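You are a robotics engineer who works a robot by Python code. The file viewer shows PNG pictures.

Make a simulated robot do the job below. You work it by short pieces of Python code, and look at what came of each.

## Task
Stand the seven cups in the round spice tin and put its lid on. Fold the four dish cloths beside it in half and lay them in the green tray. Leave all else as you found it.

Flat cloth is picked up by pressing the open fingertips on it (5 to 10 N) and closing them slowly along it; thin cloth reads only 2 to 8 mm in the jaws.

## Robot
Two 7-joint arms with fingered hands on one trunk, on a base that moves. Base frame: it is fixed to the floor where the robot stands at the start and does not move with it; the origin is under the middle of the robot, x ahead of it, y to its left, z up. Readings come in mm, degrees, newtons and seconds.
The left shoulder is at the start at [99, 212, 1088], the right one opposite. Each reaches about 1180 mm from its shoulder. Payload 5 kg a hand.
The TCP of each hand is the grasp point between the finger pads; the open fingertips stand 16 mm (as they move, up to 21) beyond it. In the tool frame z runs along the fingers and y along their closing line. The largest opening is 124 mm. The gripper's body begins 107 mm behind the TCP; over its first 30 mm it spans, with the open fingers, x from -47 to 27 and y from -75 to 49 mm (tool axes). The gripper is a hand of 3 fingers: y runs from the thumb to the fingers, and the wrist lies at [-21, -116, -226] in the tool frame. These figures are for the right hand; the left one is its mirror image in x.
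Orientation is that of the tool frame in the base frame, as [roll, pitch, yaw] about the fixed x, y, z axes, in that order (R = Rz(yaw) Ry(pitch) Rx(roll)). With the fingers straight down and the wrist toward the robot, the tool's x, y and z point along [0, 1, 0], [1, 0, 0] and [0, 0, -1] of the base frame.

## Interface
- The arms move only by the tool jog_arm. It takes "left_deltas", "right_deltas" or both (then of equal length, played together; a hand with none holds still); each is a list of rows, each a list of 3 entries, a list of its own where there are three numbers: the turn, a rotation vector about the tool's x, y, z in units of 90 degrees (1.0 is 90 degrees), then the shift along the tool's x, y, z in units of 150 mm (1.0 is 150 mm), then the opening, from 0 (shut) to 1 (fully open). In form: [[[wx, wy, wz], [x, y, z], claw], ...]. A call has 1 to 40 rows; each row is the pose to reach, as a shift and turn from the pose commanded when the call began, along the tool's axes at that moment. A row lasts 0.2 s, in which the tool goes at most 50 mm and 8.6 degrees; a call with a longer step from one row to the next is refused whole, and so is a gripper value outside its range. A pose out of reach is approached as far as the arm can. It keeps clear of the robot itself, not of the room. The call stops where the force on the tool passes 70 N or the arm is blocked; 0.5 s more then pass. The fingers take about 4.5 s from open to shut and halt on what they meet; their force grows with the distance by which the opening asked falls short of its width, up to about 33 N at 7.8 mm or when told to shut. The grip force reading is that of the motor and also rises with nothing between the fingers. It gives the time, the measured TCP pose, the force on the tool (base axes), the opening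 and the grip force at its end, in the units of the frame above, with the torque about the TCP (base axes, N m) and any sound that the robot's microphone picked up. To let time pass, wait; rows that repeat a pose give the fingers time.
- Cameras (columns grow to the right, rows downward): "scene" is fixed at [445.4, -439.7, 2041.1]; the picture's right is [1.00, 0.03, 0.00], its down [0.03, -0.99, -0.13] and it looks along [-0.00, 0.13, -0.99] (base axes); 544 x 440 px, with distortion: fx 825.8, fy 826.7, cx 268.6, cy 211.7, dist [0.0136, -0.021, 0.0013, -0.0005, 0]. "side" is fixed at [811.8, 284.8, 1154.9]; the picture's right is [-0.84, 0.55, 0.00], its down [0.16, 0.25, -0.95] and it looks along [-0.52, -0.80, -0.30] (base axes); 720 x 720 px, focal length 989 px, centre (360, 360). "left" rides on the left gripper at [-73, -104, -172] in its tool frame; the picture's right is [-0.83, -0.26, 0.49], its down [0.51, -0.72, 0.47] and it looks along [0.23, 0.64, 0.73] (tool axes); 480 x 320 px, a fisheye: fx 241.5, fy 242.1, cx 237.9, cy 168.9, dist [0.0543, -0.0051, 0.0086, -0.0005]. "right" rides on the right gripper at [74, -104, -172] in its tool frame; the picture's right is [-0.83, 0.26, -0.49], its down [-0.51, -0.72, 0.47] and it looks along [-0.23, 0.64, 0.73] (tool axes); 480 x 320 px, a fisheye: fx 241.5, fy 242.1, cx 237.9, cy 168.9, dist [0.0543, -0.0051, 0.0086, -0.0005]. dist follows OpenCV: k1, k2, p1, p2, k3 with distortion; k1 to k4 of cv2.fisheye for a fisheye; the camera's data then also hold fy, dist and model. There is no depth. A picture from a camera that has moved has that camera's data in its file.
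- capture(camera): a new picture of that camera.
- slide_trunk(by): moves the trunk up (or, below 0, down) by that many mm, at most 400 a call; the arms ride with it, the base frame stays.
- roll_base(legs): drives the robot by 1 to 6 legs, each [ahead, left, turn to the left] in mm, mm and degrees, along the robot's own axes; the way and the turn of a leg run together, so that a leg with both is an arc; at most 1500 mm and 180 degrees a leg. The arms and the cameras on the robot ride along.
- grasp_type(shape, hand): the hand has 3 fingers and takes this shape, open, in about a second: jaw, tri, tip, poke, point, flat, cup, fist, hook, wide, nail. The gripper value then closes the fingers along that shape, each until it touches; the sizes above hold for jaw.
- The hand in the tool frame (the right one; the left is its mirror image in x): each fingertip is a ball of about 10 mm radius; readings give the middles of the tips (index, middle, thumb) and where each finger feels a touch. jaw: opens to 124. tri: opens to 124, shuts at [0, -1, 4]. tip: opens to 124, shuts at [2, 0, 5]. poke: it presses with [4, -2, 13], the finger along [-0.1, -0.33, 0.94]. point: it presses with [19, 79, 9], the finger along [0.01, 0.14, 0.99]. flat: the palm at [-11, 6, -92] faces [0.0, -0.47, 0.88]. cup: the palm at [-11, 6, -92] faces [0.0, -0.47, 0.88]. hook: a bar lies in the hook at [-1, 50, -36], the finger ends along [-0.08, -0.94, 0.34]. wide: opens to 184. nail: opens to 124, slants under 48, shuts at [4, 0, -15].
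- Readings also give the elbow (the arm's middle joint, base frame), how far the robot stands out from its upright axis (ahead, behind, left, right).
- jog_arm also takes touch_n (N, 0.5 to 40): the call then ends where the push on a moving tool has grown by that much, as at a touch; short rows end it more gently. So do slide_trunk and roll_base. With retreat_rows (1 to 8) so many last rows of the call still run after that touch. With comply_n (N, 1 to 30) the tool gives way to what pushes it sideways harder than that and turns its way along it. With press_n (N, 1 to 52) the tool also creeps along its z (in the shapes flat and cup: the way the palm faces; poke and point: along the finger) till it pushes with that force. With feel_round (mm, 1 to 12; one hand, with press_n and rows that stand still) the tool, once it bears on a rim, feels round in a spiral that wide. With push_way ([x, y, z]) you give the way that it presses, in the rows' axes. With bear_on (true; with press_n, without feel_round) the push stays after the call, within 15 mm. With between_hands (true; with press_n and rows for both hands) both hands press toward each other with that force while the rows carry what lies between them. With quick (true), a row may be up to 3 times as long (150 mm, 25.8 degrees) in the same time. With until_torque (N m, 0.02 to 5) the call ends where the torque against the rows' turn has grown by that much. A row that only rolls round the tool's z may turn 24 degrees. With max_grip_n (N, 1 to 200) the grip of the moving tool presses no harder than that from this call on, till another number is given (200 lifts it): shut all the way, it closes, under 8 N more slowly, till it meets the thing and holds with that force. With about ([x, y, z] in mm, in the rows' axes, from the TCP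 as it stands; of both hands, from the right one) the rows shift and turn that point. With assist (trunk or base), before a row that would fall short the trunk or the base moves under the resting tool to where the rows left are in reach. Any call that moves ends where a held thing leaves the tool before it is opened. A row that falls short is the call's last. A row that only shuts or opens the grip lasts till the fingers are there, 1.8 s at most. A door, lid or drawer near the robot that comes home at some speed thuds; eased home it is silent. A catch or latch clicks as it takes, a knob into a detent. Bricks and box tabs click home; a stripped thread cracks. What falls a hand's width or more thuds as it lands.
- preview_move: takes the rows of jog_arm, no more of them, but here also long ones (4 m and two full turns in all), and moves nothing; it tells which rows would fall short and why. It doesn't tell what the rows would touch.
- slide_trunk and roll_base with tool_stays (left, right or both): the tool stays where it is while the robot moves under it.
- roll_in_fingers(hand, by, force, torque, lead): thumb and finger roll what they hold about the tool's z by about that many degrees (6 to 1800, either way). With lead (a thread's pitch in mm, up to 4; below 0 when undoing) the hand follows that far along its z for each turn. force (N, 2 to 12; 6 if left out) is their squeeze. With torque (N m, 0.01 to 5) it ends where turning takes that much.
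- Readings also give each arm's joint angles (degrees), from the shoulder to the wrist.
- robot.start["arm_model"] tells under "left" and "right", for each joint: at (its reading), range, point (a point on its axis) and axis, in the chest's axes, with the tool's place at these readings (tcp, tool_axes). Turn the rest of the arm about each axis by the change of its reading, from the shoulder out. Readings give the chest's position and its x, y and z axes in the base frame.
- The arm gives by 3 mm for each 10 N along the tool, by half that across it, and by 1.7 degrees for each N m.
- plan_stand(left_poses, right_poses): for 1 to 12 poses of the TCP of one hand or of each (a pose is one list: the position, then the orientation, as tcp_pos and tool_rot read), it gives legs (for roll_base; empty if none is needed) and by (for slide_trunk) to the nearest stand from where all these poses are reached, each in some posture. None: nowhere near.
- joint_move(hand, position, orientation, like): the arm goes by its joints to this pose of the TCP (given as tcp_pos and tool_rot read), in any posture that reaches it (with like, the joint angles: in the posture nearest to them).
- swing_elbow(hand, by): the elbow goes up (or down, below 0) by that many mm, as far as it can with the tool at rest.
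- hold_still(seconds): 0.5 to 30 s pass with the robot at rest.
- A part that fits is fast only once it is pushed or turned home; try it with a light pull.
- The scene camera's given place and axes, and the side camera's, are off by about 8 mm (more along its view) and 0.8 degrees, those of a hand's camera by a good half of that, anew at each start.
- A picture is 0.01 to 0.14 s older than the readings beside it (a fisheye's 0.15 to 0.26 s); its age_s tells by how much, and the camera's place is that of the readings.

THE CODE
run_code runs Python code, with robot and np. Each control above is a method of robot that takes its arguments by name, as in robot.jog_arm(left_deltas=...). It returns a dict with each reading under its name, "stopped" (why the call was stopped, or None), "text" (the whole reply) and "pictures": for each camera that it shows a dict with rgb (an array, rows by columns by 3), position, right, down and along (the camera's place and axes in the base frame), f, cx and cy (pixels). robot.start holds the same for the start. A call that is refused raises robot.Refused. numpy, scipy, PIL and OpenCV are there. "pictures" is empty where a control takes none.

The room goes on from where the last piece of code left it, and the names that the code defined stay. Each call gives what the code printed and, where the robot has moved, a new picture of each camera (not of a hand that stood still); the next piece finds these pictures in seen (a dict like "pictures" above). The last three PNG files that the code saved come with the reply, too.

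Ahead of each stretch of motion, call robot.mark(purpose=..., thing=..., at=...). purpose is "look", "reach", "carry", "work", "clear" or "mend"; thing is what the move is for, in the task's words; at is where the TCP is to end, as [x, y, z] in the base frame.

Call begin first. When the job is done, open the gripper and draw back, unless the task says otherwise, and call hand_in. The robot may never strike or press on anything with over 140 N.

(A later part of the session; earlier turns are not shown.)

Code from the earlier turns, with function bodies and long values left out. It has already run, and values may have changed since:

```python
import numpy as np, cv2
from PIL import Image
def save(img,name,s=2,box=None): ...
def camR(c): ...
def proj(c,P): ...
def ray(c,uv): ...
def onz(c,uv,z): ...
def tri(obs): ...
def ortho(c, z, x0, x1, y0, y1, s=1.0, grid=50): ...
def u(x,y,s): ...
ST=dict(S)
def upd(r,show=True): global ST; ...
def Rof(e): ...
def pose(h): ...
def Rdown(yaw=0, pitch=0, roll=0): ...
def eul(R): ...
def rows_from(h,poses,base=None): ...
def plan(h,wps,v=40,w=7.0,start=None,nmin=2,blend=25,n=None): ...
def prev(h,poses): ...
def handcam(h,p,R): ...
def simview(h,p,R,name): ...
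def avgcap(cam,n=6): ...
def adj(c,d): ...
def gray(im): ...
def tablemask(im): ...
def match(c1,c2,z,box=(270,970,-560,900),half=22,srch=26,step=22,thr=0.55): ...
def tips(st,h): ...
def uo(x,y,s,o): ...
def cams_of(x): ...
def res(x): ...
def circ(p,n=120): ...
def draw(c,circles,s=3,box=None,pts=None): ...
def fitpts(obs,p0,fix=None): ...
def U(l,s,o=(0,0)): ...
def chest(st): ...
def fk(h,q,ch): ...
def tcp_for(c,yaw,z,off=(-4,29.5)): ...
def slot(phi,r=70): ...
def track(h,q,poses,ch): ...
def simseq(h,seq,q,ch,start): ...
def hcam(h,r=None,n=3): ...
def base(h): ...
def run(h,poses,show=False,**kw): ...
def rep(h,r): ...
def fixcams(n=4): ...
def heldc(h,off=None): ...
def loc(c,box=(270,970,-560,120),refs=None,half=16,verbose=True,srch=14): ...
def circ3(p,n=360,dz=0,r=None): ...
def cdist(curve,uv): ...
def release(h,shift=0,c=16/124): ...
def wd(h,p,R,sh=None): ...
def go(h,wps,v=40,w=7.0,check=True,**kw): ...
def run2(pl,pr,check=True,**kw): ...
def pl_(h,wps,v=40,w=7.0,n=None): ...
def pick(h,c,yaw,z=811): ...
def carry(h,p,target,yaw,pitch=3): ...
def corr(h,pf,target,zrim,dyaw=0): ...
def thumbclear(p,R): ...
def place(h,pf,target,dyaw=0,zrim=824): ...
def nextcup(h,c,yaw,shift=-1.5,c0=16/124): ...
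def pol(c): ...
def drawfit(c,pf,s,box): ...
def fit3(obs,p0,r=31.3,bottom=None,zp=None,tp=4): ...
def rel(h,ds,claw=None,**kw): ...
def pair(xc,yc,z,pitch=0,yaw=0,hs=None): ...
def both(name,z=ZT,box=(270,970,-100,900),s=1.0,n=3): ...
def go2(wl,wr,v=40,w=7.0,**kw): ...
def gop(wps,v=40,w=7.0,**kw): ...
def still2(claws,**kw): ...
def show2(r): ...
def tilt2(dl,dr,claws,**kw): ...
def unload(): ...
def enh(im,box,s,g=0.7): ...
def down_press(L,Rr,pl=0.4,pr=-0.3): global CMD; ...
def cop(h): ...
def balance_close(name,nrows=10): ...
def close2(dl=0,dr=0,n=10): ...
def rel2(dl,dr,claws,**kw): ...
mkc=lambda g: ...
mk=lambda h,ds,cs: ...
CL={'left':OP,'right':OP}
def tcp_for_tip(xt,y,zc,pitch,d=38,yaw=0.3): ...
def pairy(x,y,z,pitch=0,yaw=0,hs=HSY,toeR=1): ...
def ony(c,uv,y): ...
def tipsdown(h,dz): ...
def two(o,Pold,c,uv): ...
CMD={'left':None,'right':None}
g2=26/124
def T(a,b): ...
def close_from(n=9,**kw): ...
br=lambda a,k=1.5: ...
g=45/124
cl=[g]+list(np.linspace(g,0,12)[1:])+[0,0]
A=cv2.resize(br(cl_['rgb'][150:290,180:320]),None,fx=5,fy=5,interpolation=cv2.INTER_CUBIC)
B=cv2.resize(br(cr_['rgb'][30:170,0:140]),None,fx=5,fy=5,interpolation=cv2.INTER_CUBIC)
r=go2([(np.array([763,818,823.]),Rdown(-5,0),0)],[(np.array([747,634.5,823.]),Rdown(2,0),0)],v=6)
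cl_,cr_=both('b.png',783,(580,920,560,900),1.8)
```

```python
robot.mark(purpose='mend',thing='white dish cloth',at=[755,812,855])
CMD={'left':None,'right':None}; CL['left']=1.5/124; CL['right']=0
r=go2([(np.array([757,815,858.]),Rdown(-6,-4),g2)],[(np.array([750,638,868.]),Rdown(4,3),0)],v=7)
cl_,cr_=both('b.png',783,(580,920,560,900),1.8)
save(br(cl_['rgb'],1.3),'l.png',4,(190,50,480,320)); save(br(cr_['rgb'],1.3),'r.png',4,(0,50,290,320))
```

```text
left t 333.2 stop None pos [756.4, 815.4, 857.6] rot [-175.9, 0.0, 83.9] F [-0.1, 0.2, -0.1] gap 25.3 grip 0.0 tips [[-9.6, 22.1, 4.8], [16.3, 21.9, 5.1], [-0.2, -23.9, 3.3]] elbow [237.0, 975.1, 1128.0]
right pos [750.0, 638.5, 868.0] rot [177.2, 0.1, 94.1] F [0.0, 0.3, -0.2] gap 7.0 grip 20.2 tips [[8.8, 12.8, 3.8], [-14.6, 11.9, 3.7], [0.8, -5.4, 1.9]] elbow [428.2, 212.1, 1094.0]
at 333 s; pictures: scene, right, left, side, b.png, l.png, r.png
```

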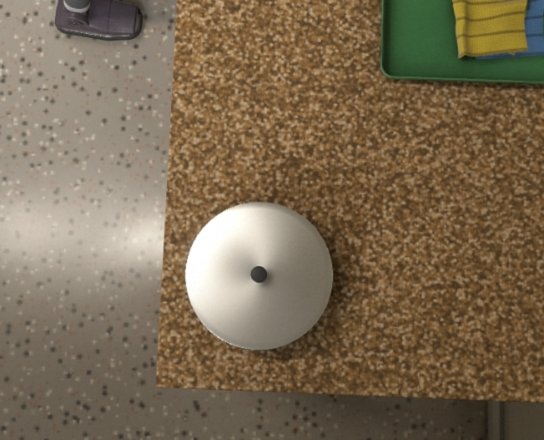

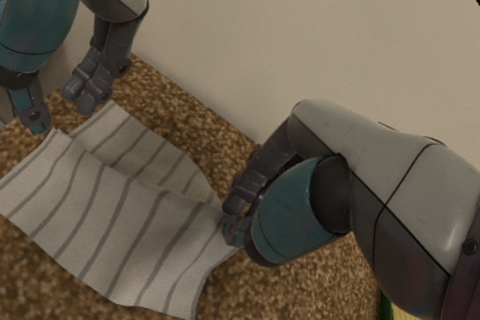

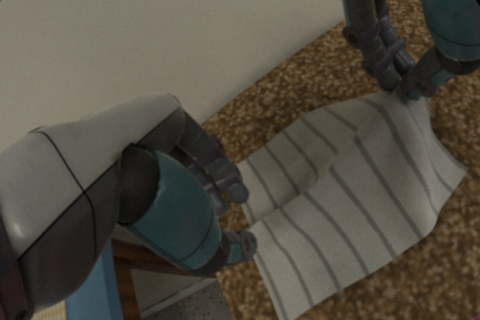

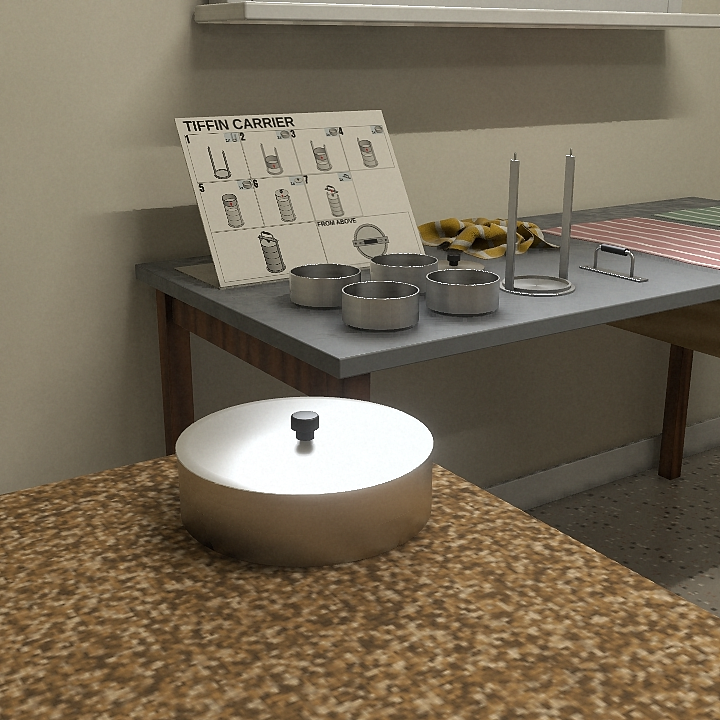

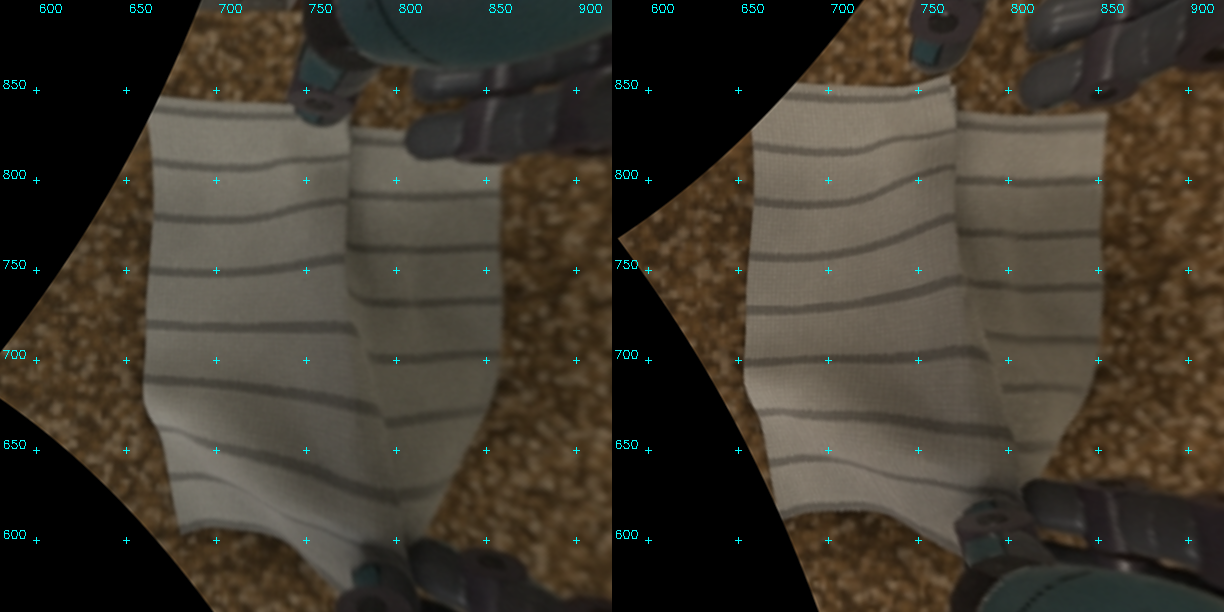

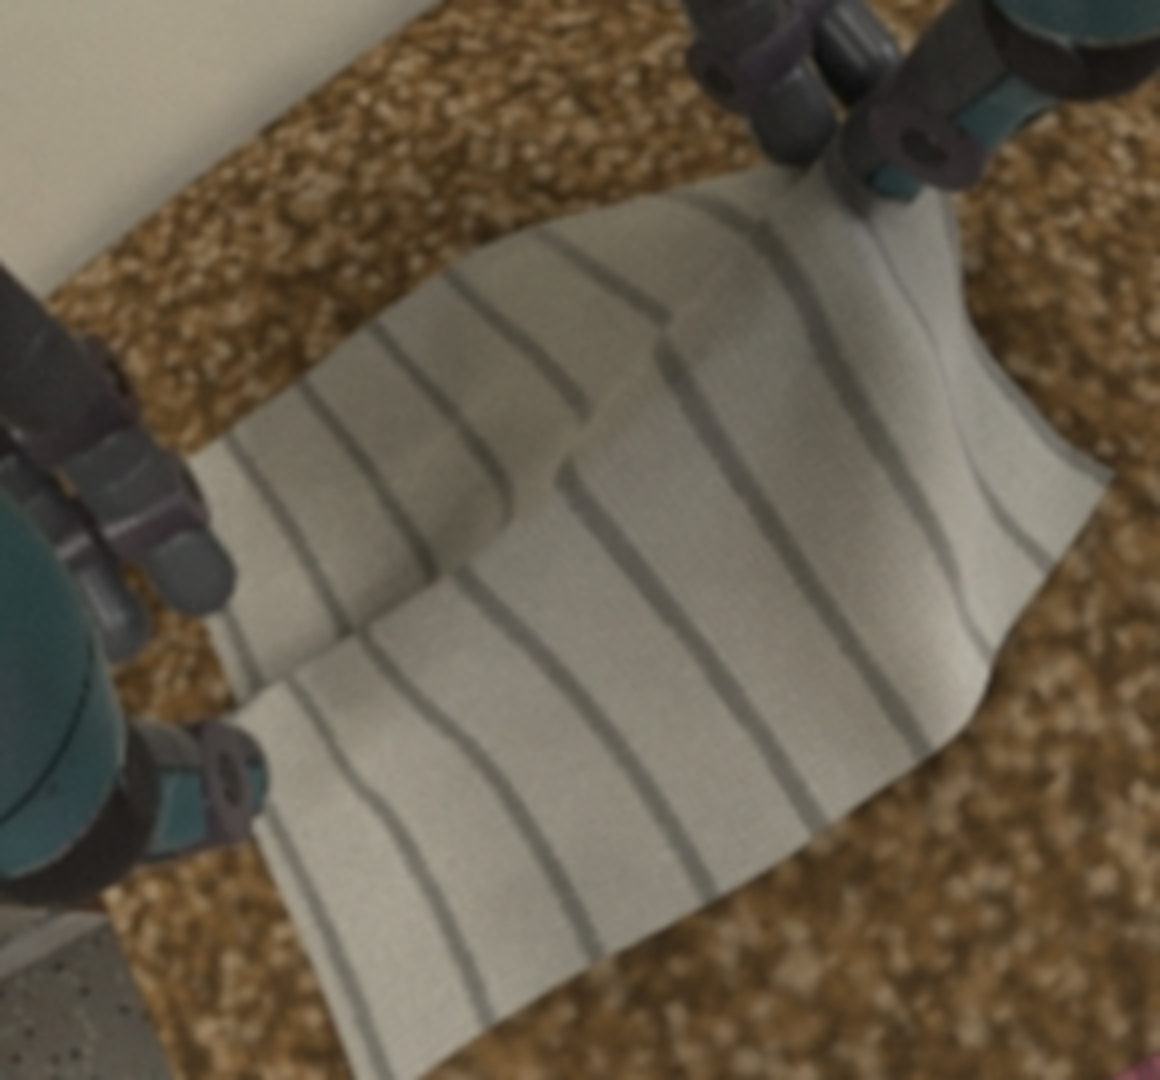

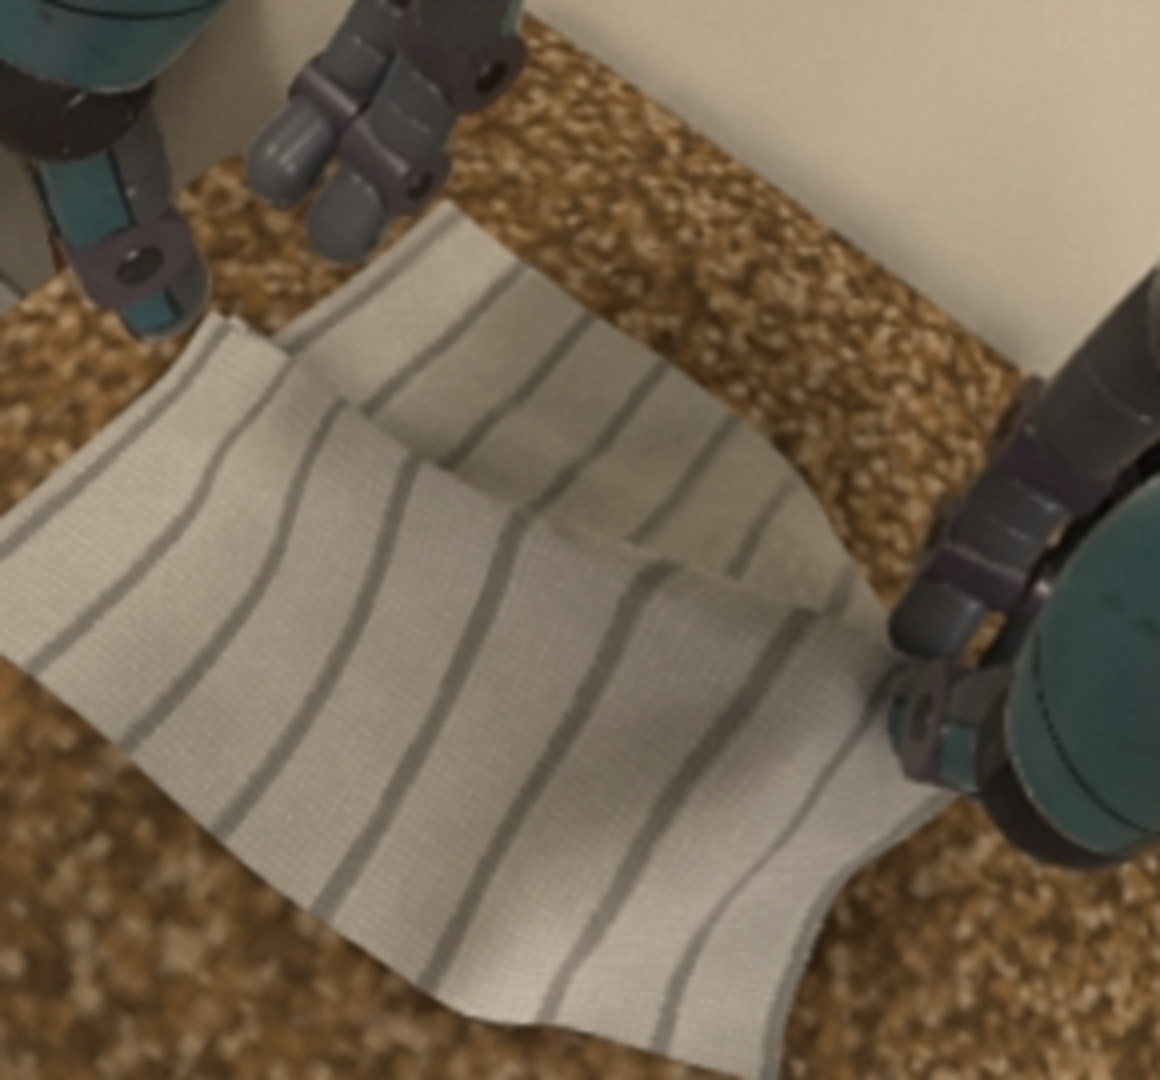

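```python
uL=lambda a:(190+(a[0]+.5)/4-.5,50+(a[1]+.5)/4-.5); uR=lambda b:((b[0]+.5)/4-.5,50+(b[1]+.5)/4-.5)
near=[((490,1020),(30,672)),((600,958),(125,750)),((712,895),(222,838)),((820,828),(320,915)),((928,755),(428,988))]
far=[((228,432),(523,263)),((302,382),(592,315)),((373,320),(665,360)),((450,268),(730,417)),((540,228),(795,482))]
crest=[((292,682),(290,358)),((360,628),(342,402)),((458,568),(415,455)),((568,465),(525,515)),((668,335),(668,565))]
D=[onz(cl_,uL(a),782)-onz(cr_,uR(b),782) for a,b in near+far[:3]]; print(np.round(D,1))
d=np.mean(D,0); cr2=dict(cr_); cr2['position']=cr_['position']+d
for n_,f_,c_ in zip(near,far,crest):
    N=onz(cl_,uL(n_[0]),782); F=onz(cl_,uL(f_[0]),782); C,res=tri([(cl_,uL(c_[0])),(cr2,uR(c_[1]))])
    print(N.round(),C.round(),F.round(),res[0],'chords',np.linalg.norm(C-N).round(),np.linalg.norm(C-F).round())
print(cl_['position'],cr2['position'])
```

```text
[[ 7.2 -9.6  0. ]
 [ 6.2 -8.7  0. ]
 [ 6.8 -7.3  0. ]
 [ 6.5 -8.   0. ]
 [ 5.4 -9.   0. ]
 [ 5.7 -9.   0. ]
 [ 5.2 -7.9  0. ]
 [ 6.1 -9.5  0. ]]
[666. 810. 782.] [760. 805. 813.] [858. 792. 782.] [-0.4, -1.3] chords 99.0 104.0
[665. 779. 782.] [757. 783. 820.] [856. 763. 782.] [0.0, 0.1] chords 99.0 108.0
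[664. 749. 782.] [749. 756. 833.] [859. 732. 782.] [-0.1, -0.4] chords 100.0 123.0
[662. 720. 782.] [747. 725. 845.] [858. 702. 782.] [0.2, 0.4] chords 107.0 129.0
[660. 689. 782.] [752. 693. 855.] [849. 671. 782.] [0.5, 0.9] chords 118.0 123.0
[ 661.6  754.2 1029.4] [ 645.3  693.6 1031.2]
at 333 s; pictures: none, as the robot has not moved
```

```python
robot.mark(purpose='reach',thing='white dish cloth',at=[754,795,809])
RL=Rdown(-2,-20)
go('left',[(np.array([762,800,835.]),Rdown(-3,-16),g2,8),(np.array([755,795,810.]),RL,g2,6)],v=7,w=5)
robot.mark(purpose='work',thing='white dish cloth',at=[754,795,809])
r=run('left',[(np.array([754.5,795,809.5]),RL,c) for c in [g2*.8,g2*.6,g2*.4,g2*.2,0,0,0]],max_grip_n=16); show2(r)
cl_=hcam('left',n=4); cr_=hcam('right',n=4)
save(br(cl_['rgb'],1.3),'l.png',4,(190,50,480,320)); save(br(cr_['rgb'],1.3),'r.png',4,(0,50,290,320))
```

```text
left t 335.6 stop None pos [754.9, 795.6, 809.6] rot [-160.1, 0.0, 88.0] F [0.1, 0.2, 0.1] gap 25.6 grip 0.0 tips [[-9.6, 22.1, 4.8], [16.3, 21.9, 5.1], [-0.2, -23.9, 3.3]] elbow [295.9, 921.1, 1112.1]
left t 337.9 stop None pos [755.0, 795.4, 809.8] rot [-160.1, 0.0, 88.0] F [0.3, 0.2, 0.1] gap 8.5 grip 16.3 tips [[-8.1, 11.6, 4.3], [15.4, 10.9, 4.2], [-1.9, -8.0, 0.8]] elbow [296.0, 922.0, 1112.1]
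    left_mean force : [0.23, 0.22, 0.06]
    right_mean force : [-0.02, 0.38, -0.05]
t 337.9 stop None
  left tcp_pos [755.0, 795.4, 809.8] tool_rot [-160.1, 0.0, 88.0] contact_force [0.3, 0.2, 0.1] torque [-0.04, 0.02, -0.01] finger_gap 8.5 grasp_force 16.3 fingertips [[-8.1, 11.6, 4.3], [15.4, 10.9, 4.2], [-1.9, -8.0, 0.8]] touch None
  right tcp_pos [750.3, 638.1, 867.8] tool_rot [177.2, 0.0, 94.1] contact_force [0.0, 0.3, -0.1] torque [-0.03, -0.01, -0.02] finger_gap 7.0 grasp_force 19.8 fingertips [[8.8, 12.8, 3.8], [-14.6, 11.9, 3.7], [0.8, -5.4, 1.9]] touch None
at 338 s; pictures: scene, left, side, l.png, r.png
```

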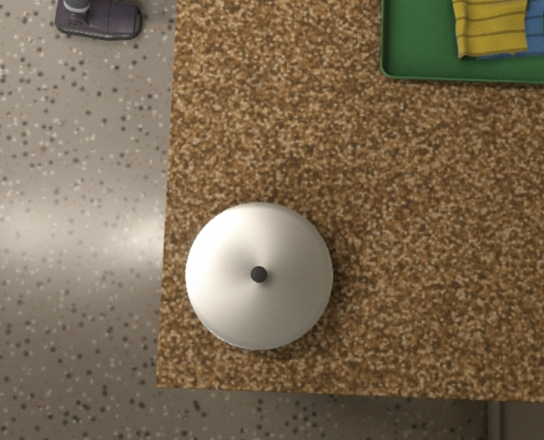

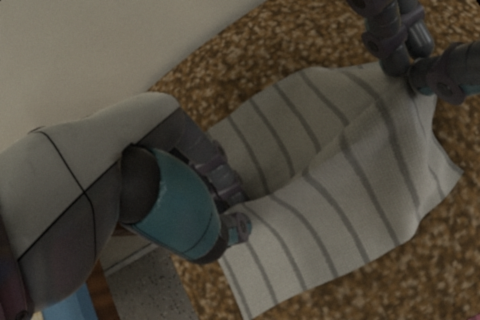

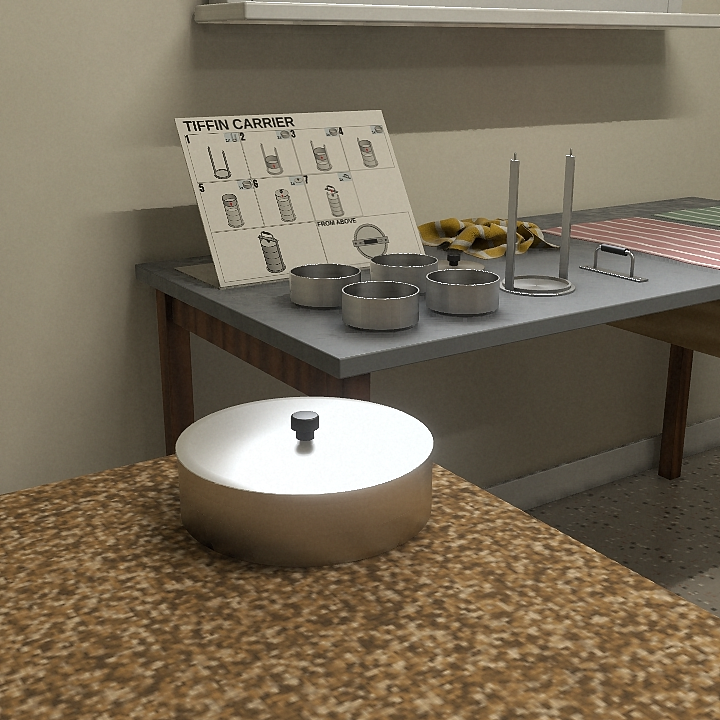

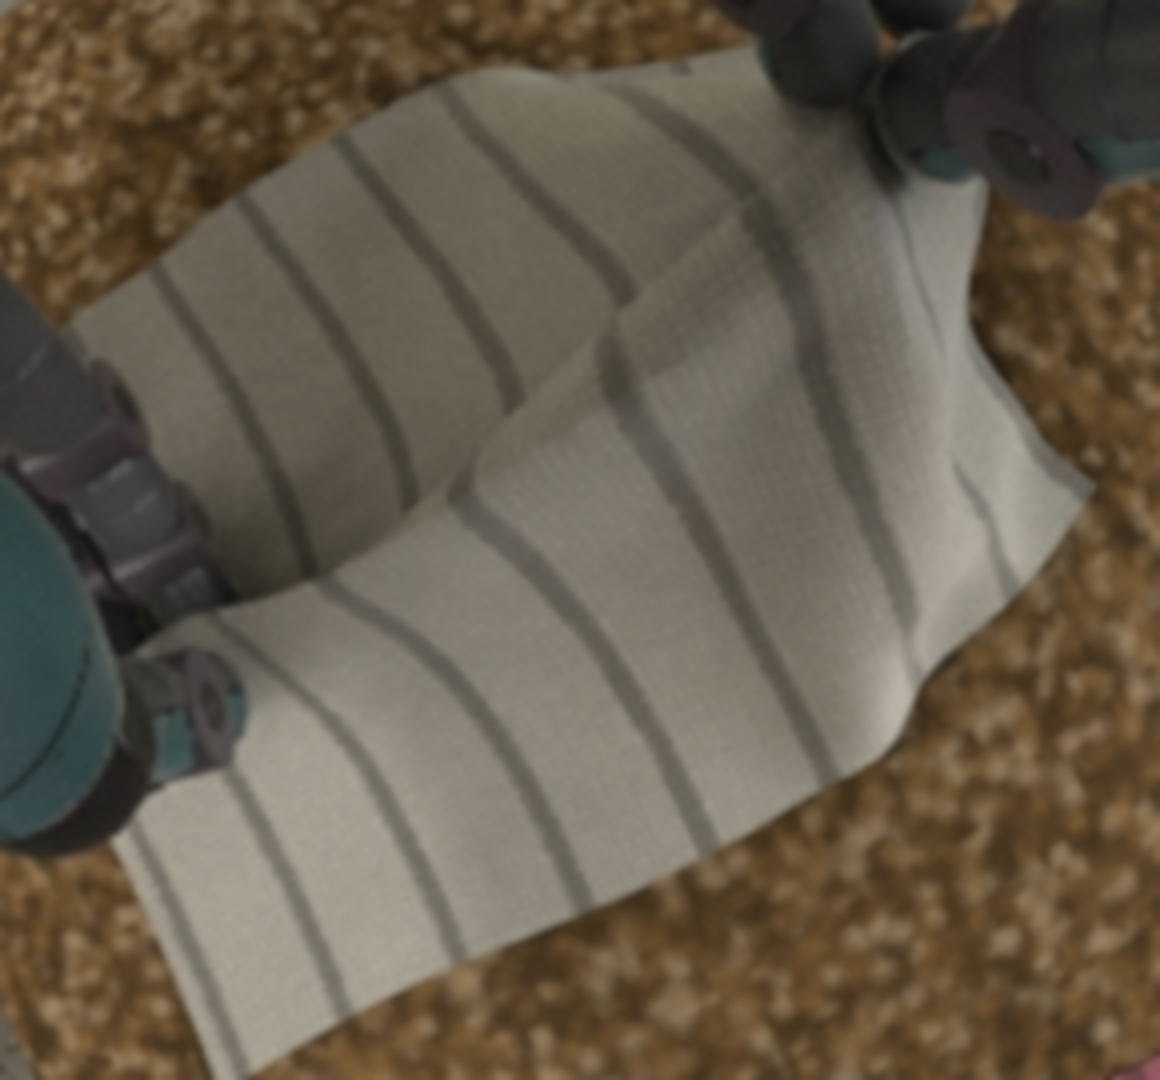

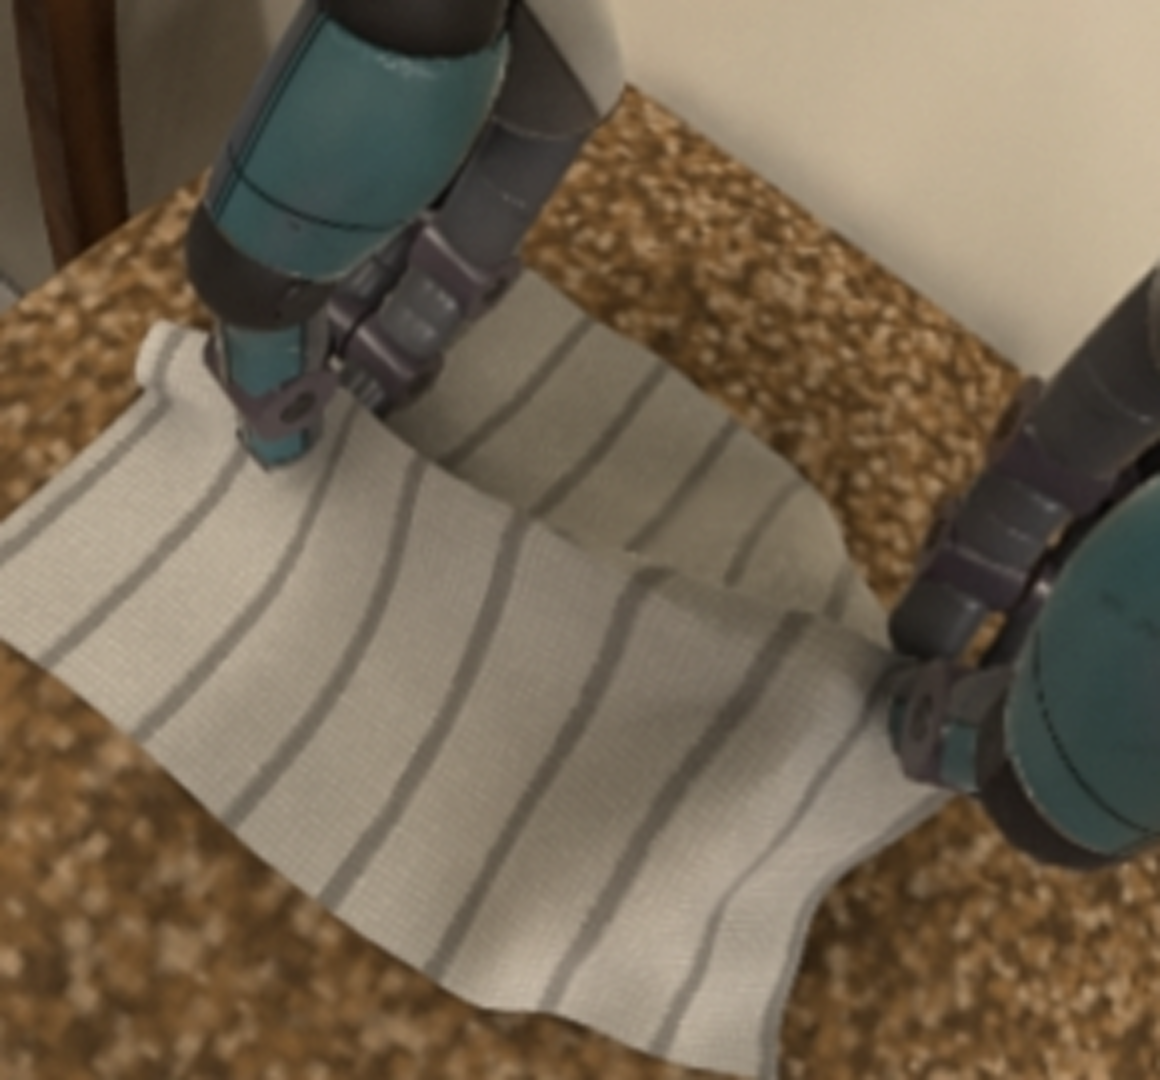

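```python
robot.mark(purpose='work',thing='white dish cloth',at=[750,715,955])
r=go2([(np.array([755,799,835.]),Rdown(-3,-18),0,7),(np.array([756,802,885.]),Rdown(-4,-14),0,14),(np.array([754,795,957.]),Rdown(-5,-13),0,16)],
      [(np.array([750,638.5,872.]),Rdown(4,3),0,7),(np.array([750,640,892.]),Rdown(4,2),0,14),(np.array([750,633,957.]),Rdown(5,0),0,16)],v=14)
print(ST['left_contact_force'],ST['right_contact_force'])
cl_=hcam('left',n=4); cr_=hcam('right',n=4)
save(br(cl_['rgb'],1.3),'l.png',4,(190,50,480,320)); save(br(cr_['rgb'],1.3),'r.png',4,(0,50,290,320))
```

```text
left t 341.3 stop None pos [753.8, 795.3, 956.7] rot [-166.8, -0.1, 85.3] F [0.1, 0.3, -0.3] gap 2.4 grip 15.8 tips [[-8.3, 10.6, 4.9], [15.8, 8.0, 3.9], [-1.1, -6.8, 2.1]] elbow [277.1, 964.0, 1161.9]
right pos [750.0, 633.3, 956.5] rot [-179.9, -0.2, 94.8] F [-0.3, 0.5, -0.1] gap 7.0 grip 20.3 tips [[8.8, 12.8, 3.8], [-14.6, 11.9, 3.7], [0.8, -5.4, 1.9]] elbow [449.0, 203.9, 1135.1]
[0.1, 0.3, -0.3] [-0.3, 0.5, -0.1]
at 342 s; pictures: scene, right, left, side, l.png, r.png
```

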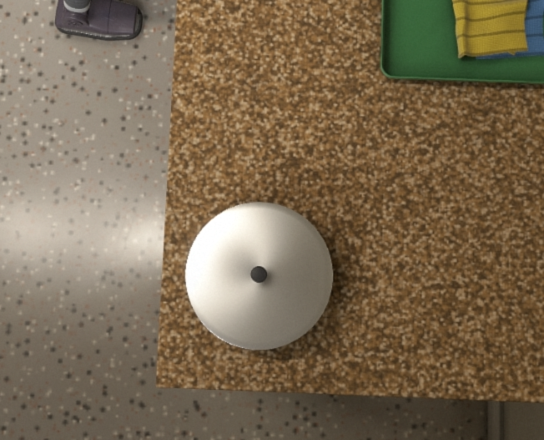

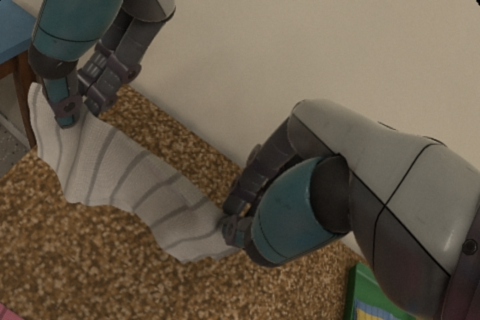

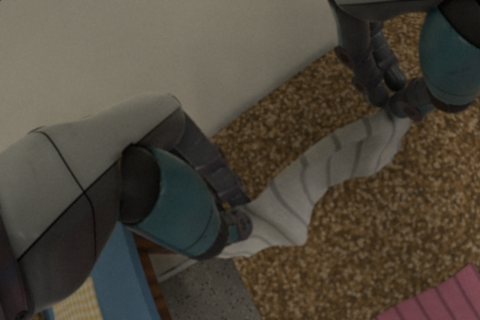

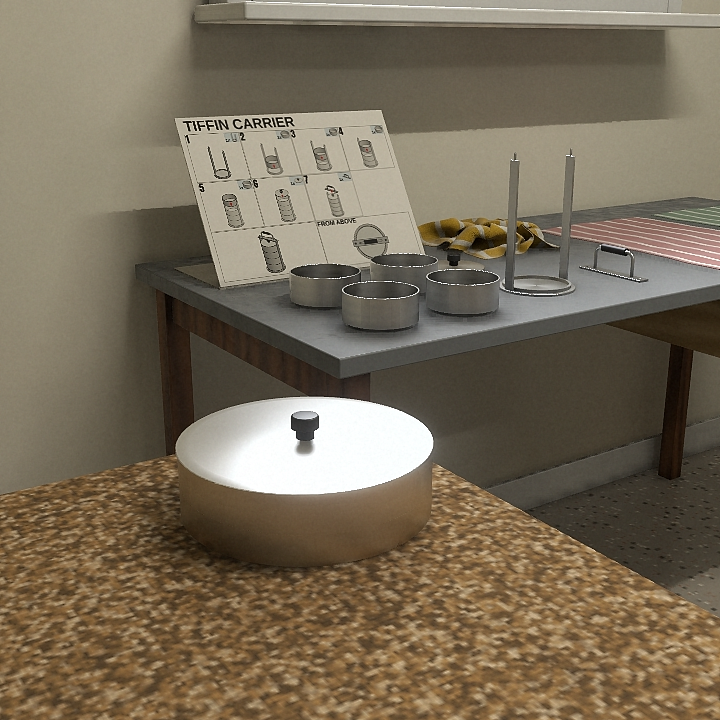

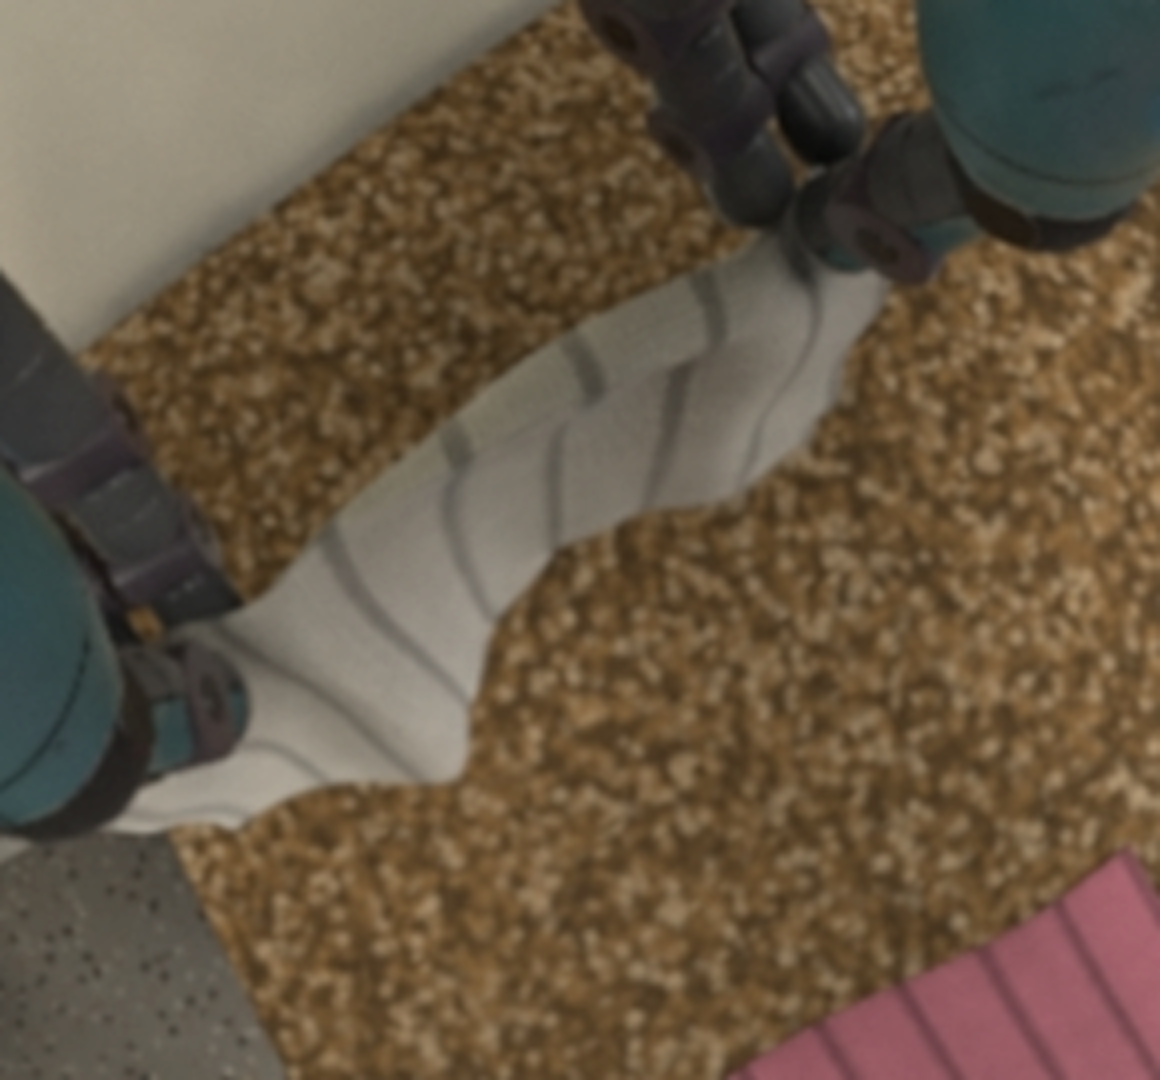

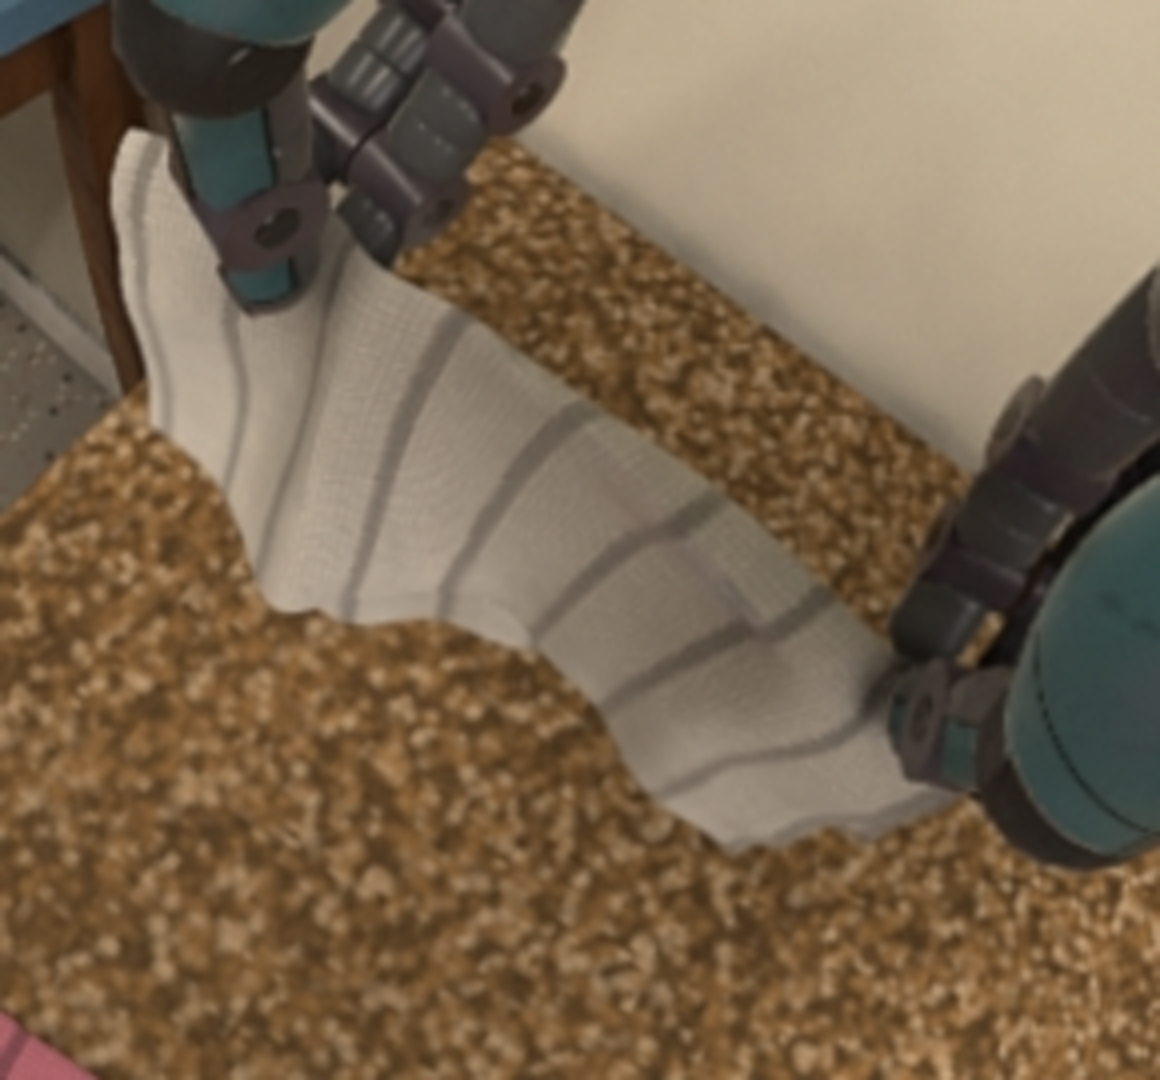

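```python
robot.mark(purpose='carry',thing='white dish cloth',at=[755,95,945])
r=go2([(np.array([754,600,962.]),Rdown(-5,-15),0,30),(np.array([755,230,960.]),Rdown(-5,-19),0,34),(np.array([755,178,948.]),Rdown(-5,-19),0,12)],
      [(np.array([752,437,962.]),Rdown(5,-2),0,30),(np.array([754,65,960.]),Rdown(5,-6),0,34),(np.array([755,12,948.]),Rdown(5,-6),0,12)],v=32)
print(ST['left_contact_force'],ST['right_contact_force'])
cl_=hcam('left',n=4); cr_=hcam('right',n=4)
save(br(cl_['rgb'],1.3),'l.png',4,(190,50,480,320)); save(br(cr_['rgb'],1.3),'r.png',4,(0,50,290,320))
sc=avgcap('scene',4); save(br(sc['rgb'],1.3),'s.png',8,(420,0,544,90))
```

```text
left t 348.0 stop None pos [755.7, 178.0, 947.7] rot [-161.3, -0.1, 85.1] F [-0.1, 0.0, -0.3] gap 2.4 grip 15.9 tips [[-8.3, 10.6, 4.9], [15.8, 8.0, 3.9], [-1.1, -6.8, 2.1]] elbow [458.1, 557.1, 1161.0]
right pos [755.2, 11.9, 947.8] rot [-174.0, -0.1, 95.1] F [-0.1, 0.3, 0.4] gap 7.0 grip 19.7 tips [[8.8, 12.8, 3.8], [-14.6, 11.9, 3.7], [0.8, -5.4, 1.9]] elbow [262.9, -203.0, 1188.2]
[-0.1, 0.0, -0.3] [-0.1, 0.3, 0.4]
at 349 s; pictures: scene, right, left, side, l.png, r.png, s.png
```

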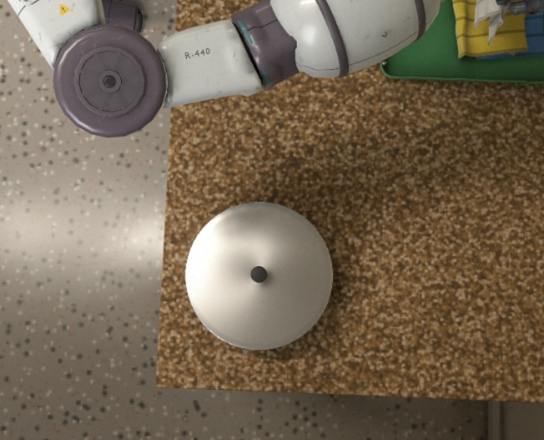

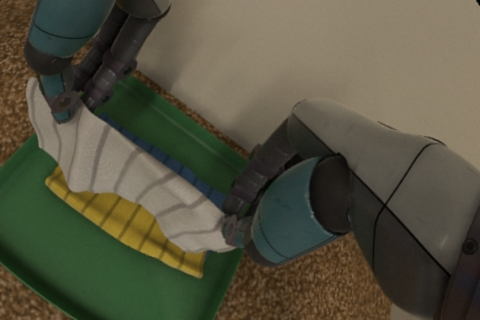

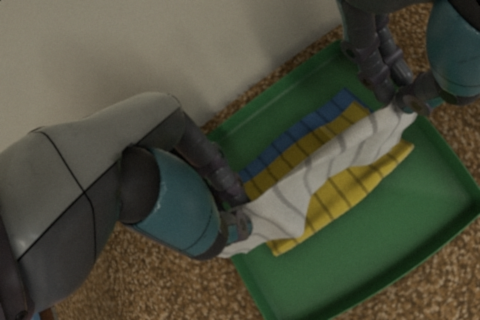

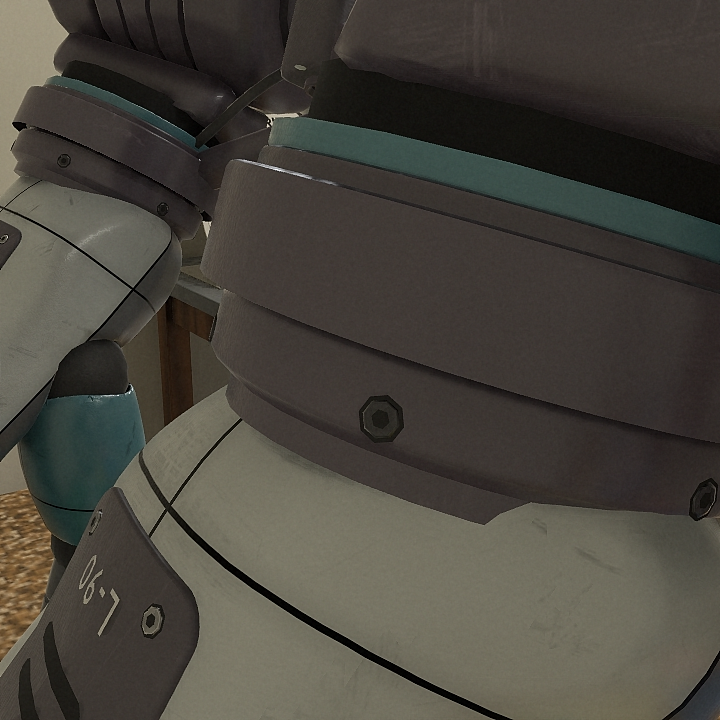

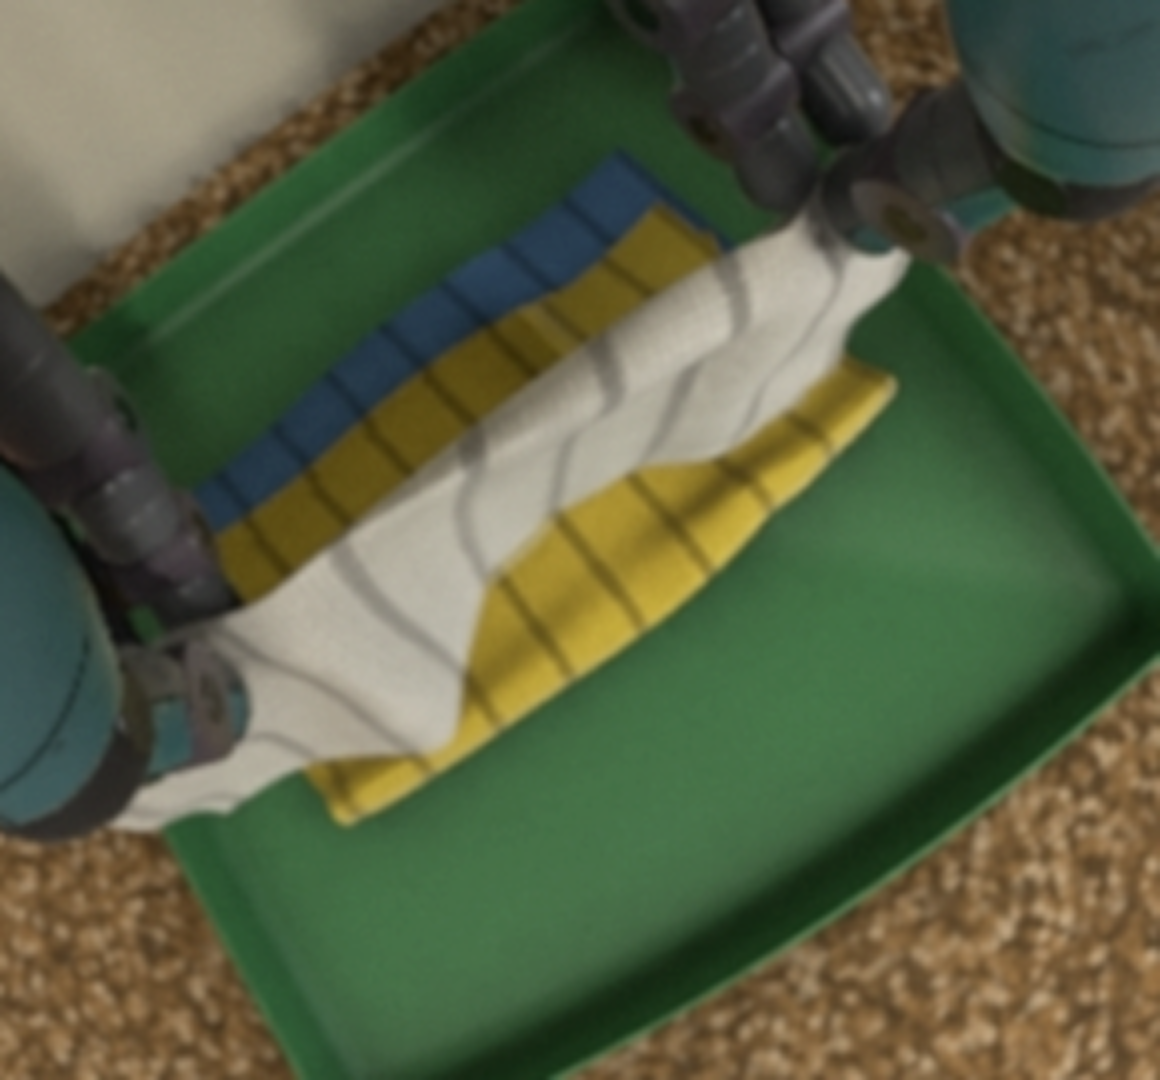

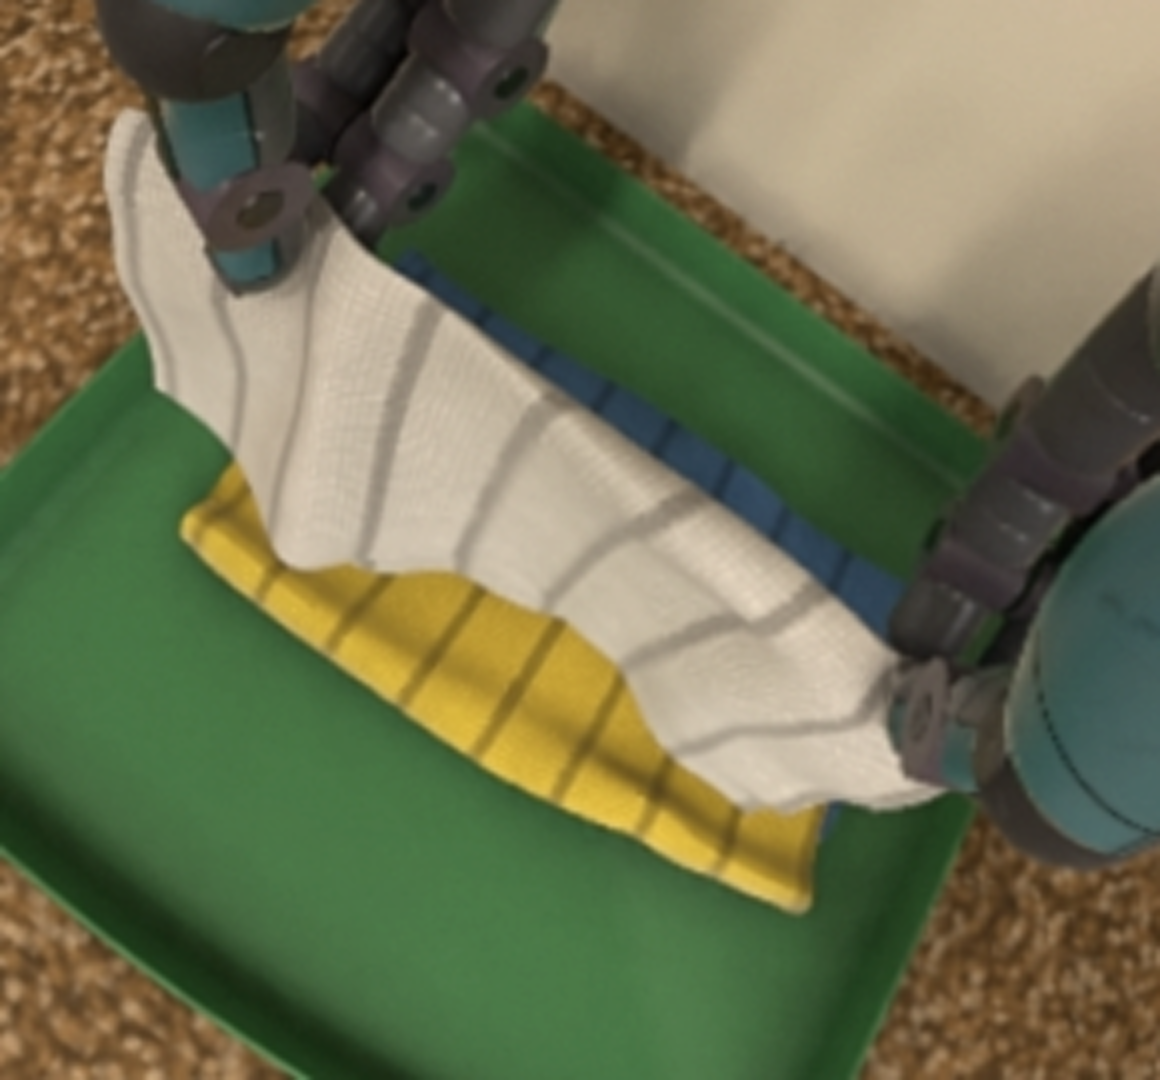

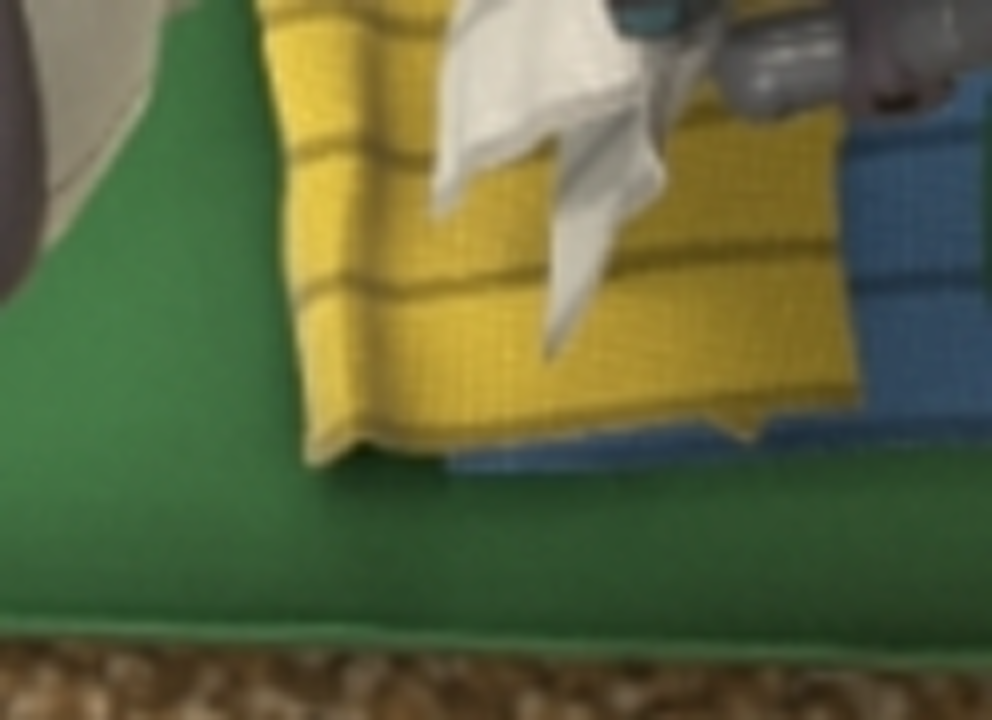

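```python
robot.mark(purpose='work',thing='white dish cloth',at=[850,95,812])
RL=Rdown(-5,-19); RR=Rdown(5,-6)
r=go2([(np.array([745,177,933.]),RL,0,6),(np.array([770,176,906.]),RL,0,7),(np.array([764,175,888.]),RL,0,6)],
      [(np.array([744,12,927.]),RR,0,6),(np.array([751,12,914.]),RR,0,7),(np.array([753,12,903.]),RR,0,6)],v=7)
print(ST['left_contact_force'],ST['right_contact_force'])
def look(z=792,box=(660,940,-90,280),s=1.8):
    global cl_,cr_
    cl_=hcam('left',n=4); cr_=hcam('right',n=4)
    A=cv2.resize(br(cl_['rgb'][50:320,190:480],1.3),None,fx=2.6,fy=2.6,interpolation=cv2.INTER_CUBIC); B=cv2.resize(br(cr_['rgb'][50:320,0:290],1.3),None,fx=2.6,fy=2.6,interpolation=cv2.INTER_CUBIC)
    Image.fromarray(np.concatenate([A,B],1)).save('l.png')
    Image.fromarray(np.concatenate([ortho(cl_,z,*box,s,50),ortho(cr_,z,*box,s,50)],1)).save('b.png')
    sc=avgcap('scene',4); save(br(sc['rgb'],1.3),'s.png',6,(380,0,544,90))
look()
```

```text
left t 351.9 stop None pos [764.8, 174.9, 887.5] rot [-161.3, 0.0, 85.0] F [-0.2, 0.3, -0.1] gap 2.4 grip 16.0 tips [[-8.3, 10.6, 4.9], [15.8, 8.0, 3.9], [-1.1, -6.8, 2.1]] elbow [465.2, 551.9, 1183.0]
right pos [752.5, 12.0, 902.2] rot [-174.0, -0.1, 95.0] F [-0.5, 0.1, 0.0] gap 7.0 grip 20.4 tips [[8.8, 12.8, 3.8], [-14.6, 11.9, 3.7], [0.8, -5.4, 1.9]] elbow [259.9, -198.9, 1171.0]
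[-0.2, 0.3, -0.1] [-0.5, 0.1, 0.0]
at 352 s; pictures: scene, right, left, side, l.png, b.png, s.png
```

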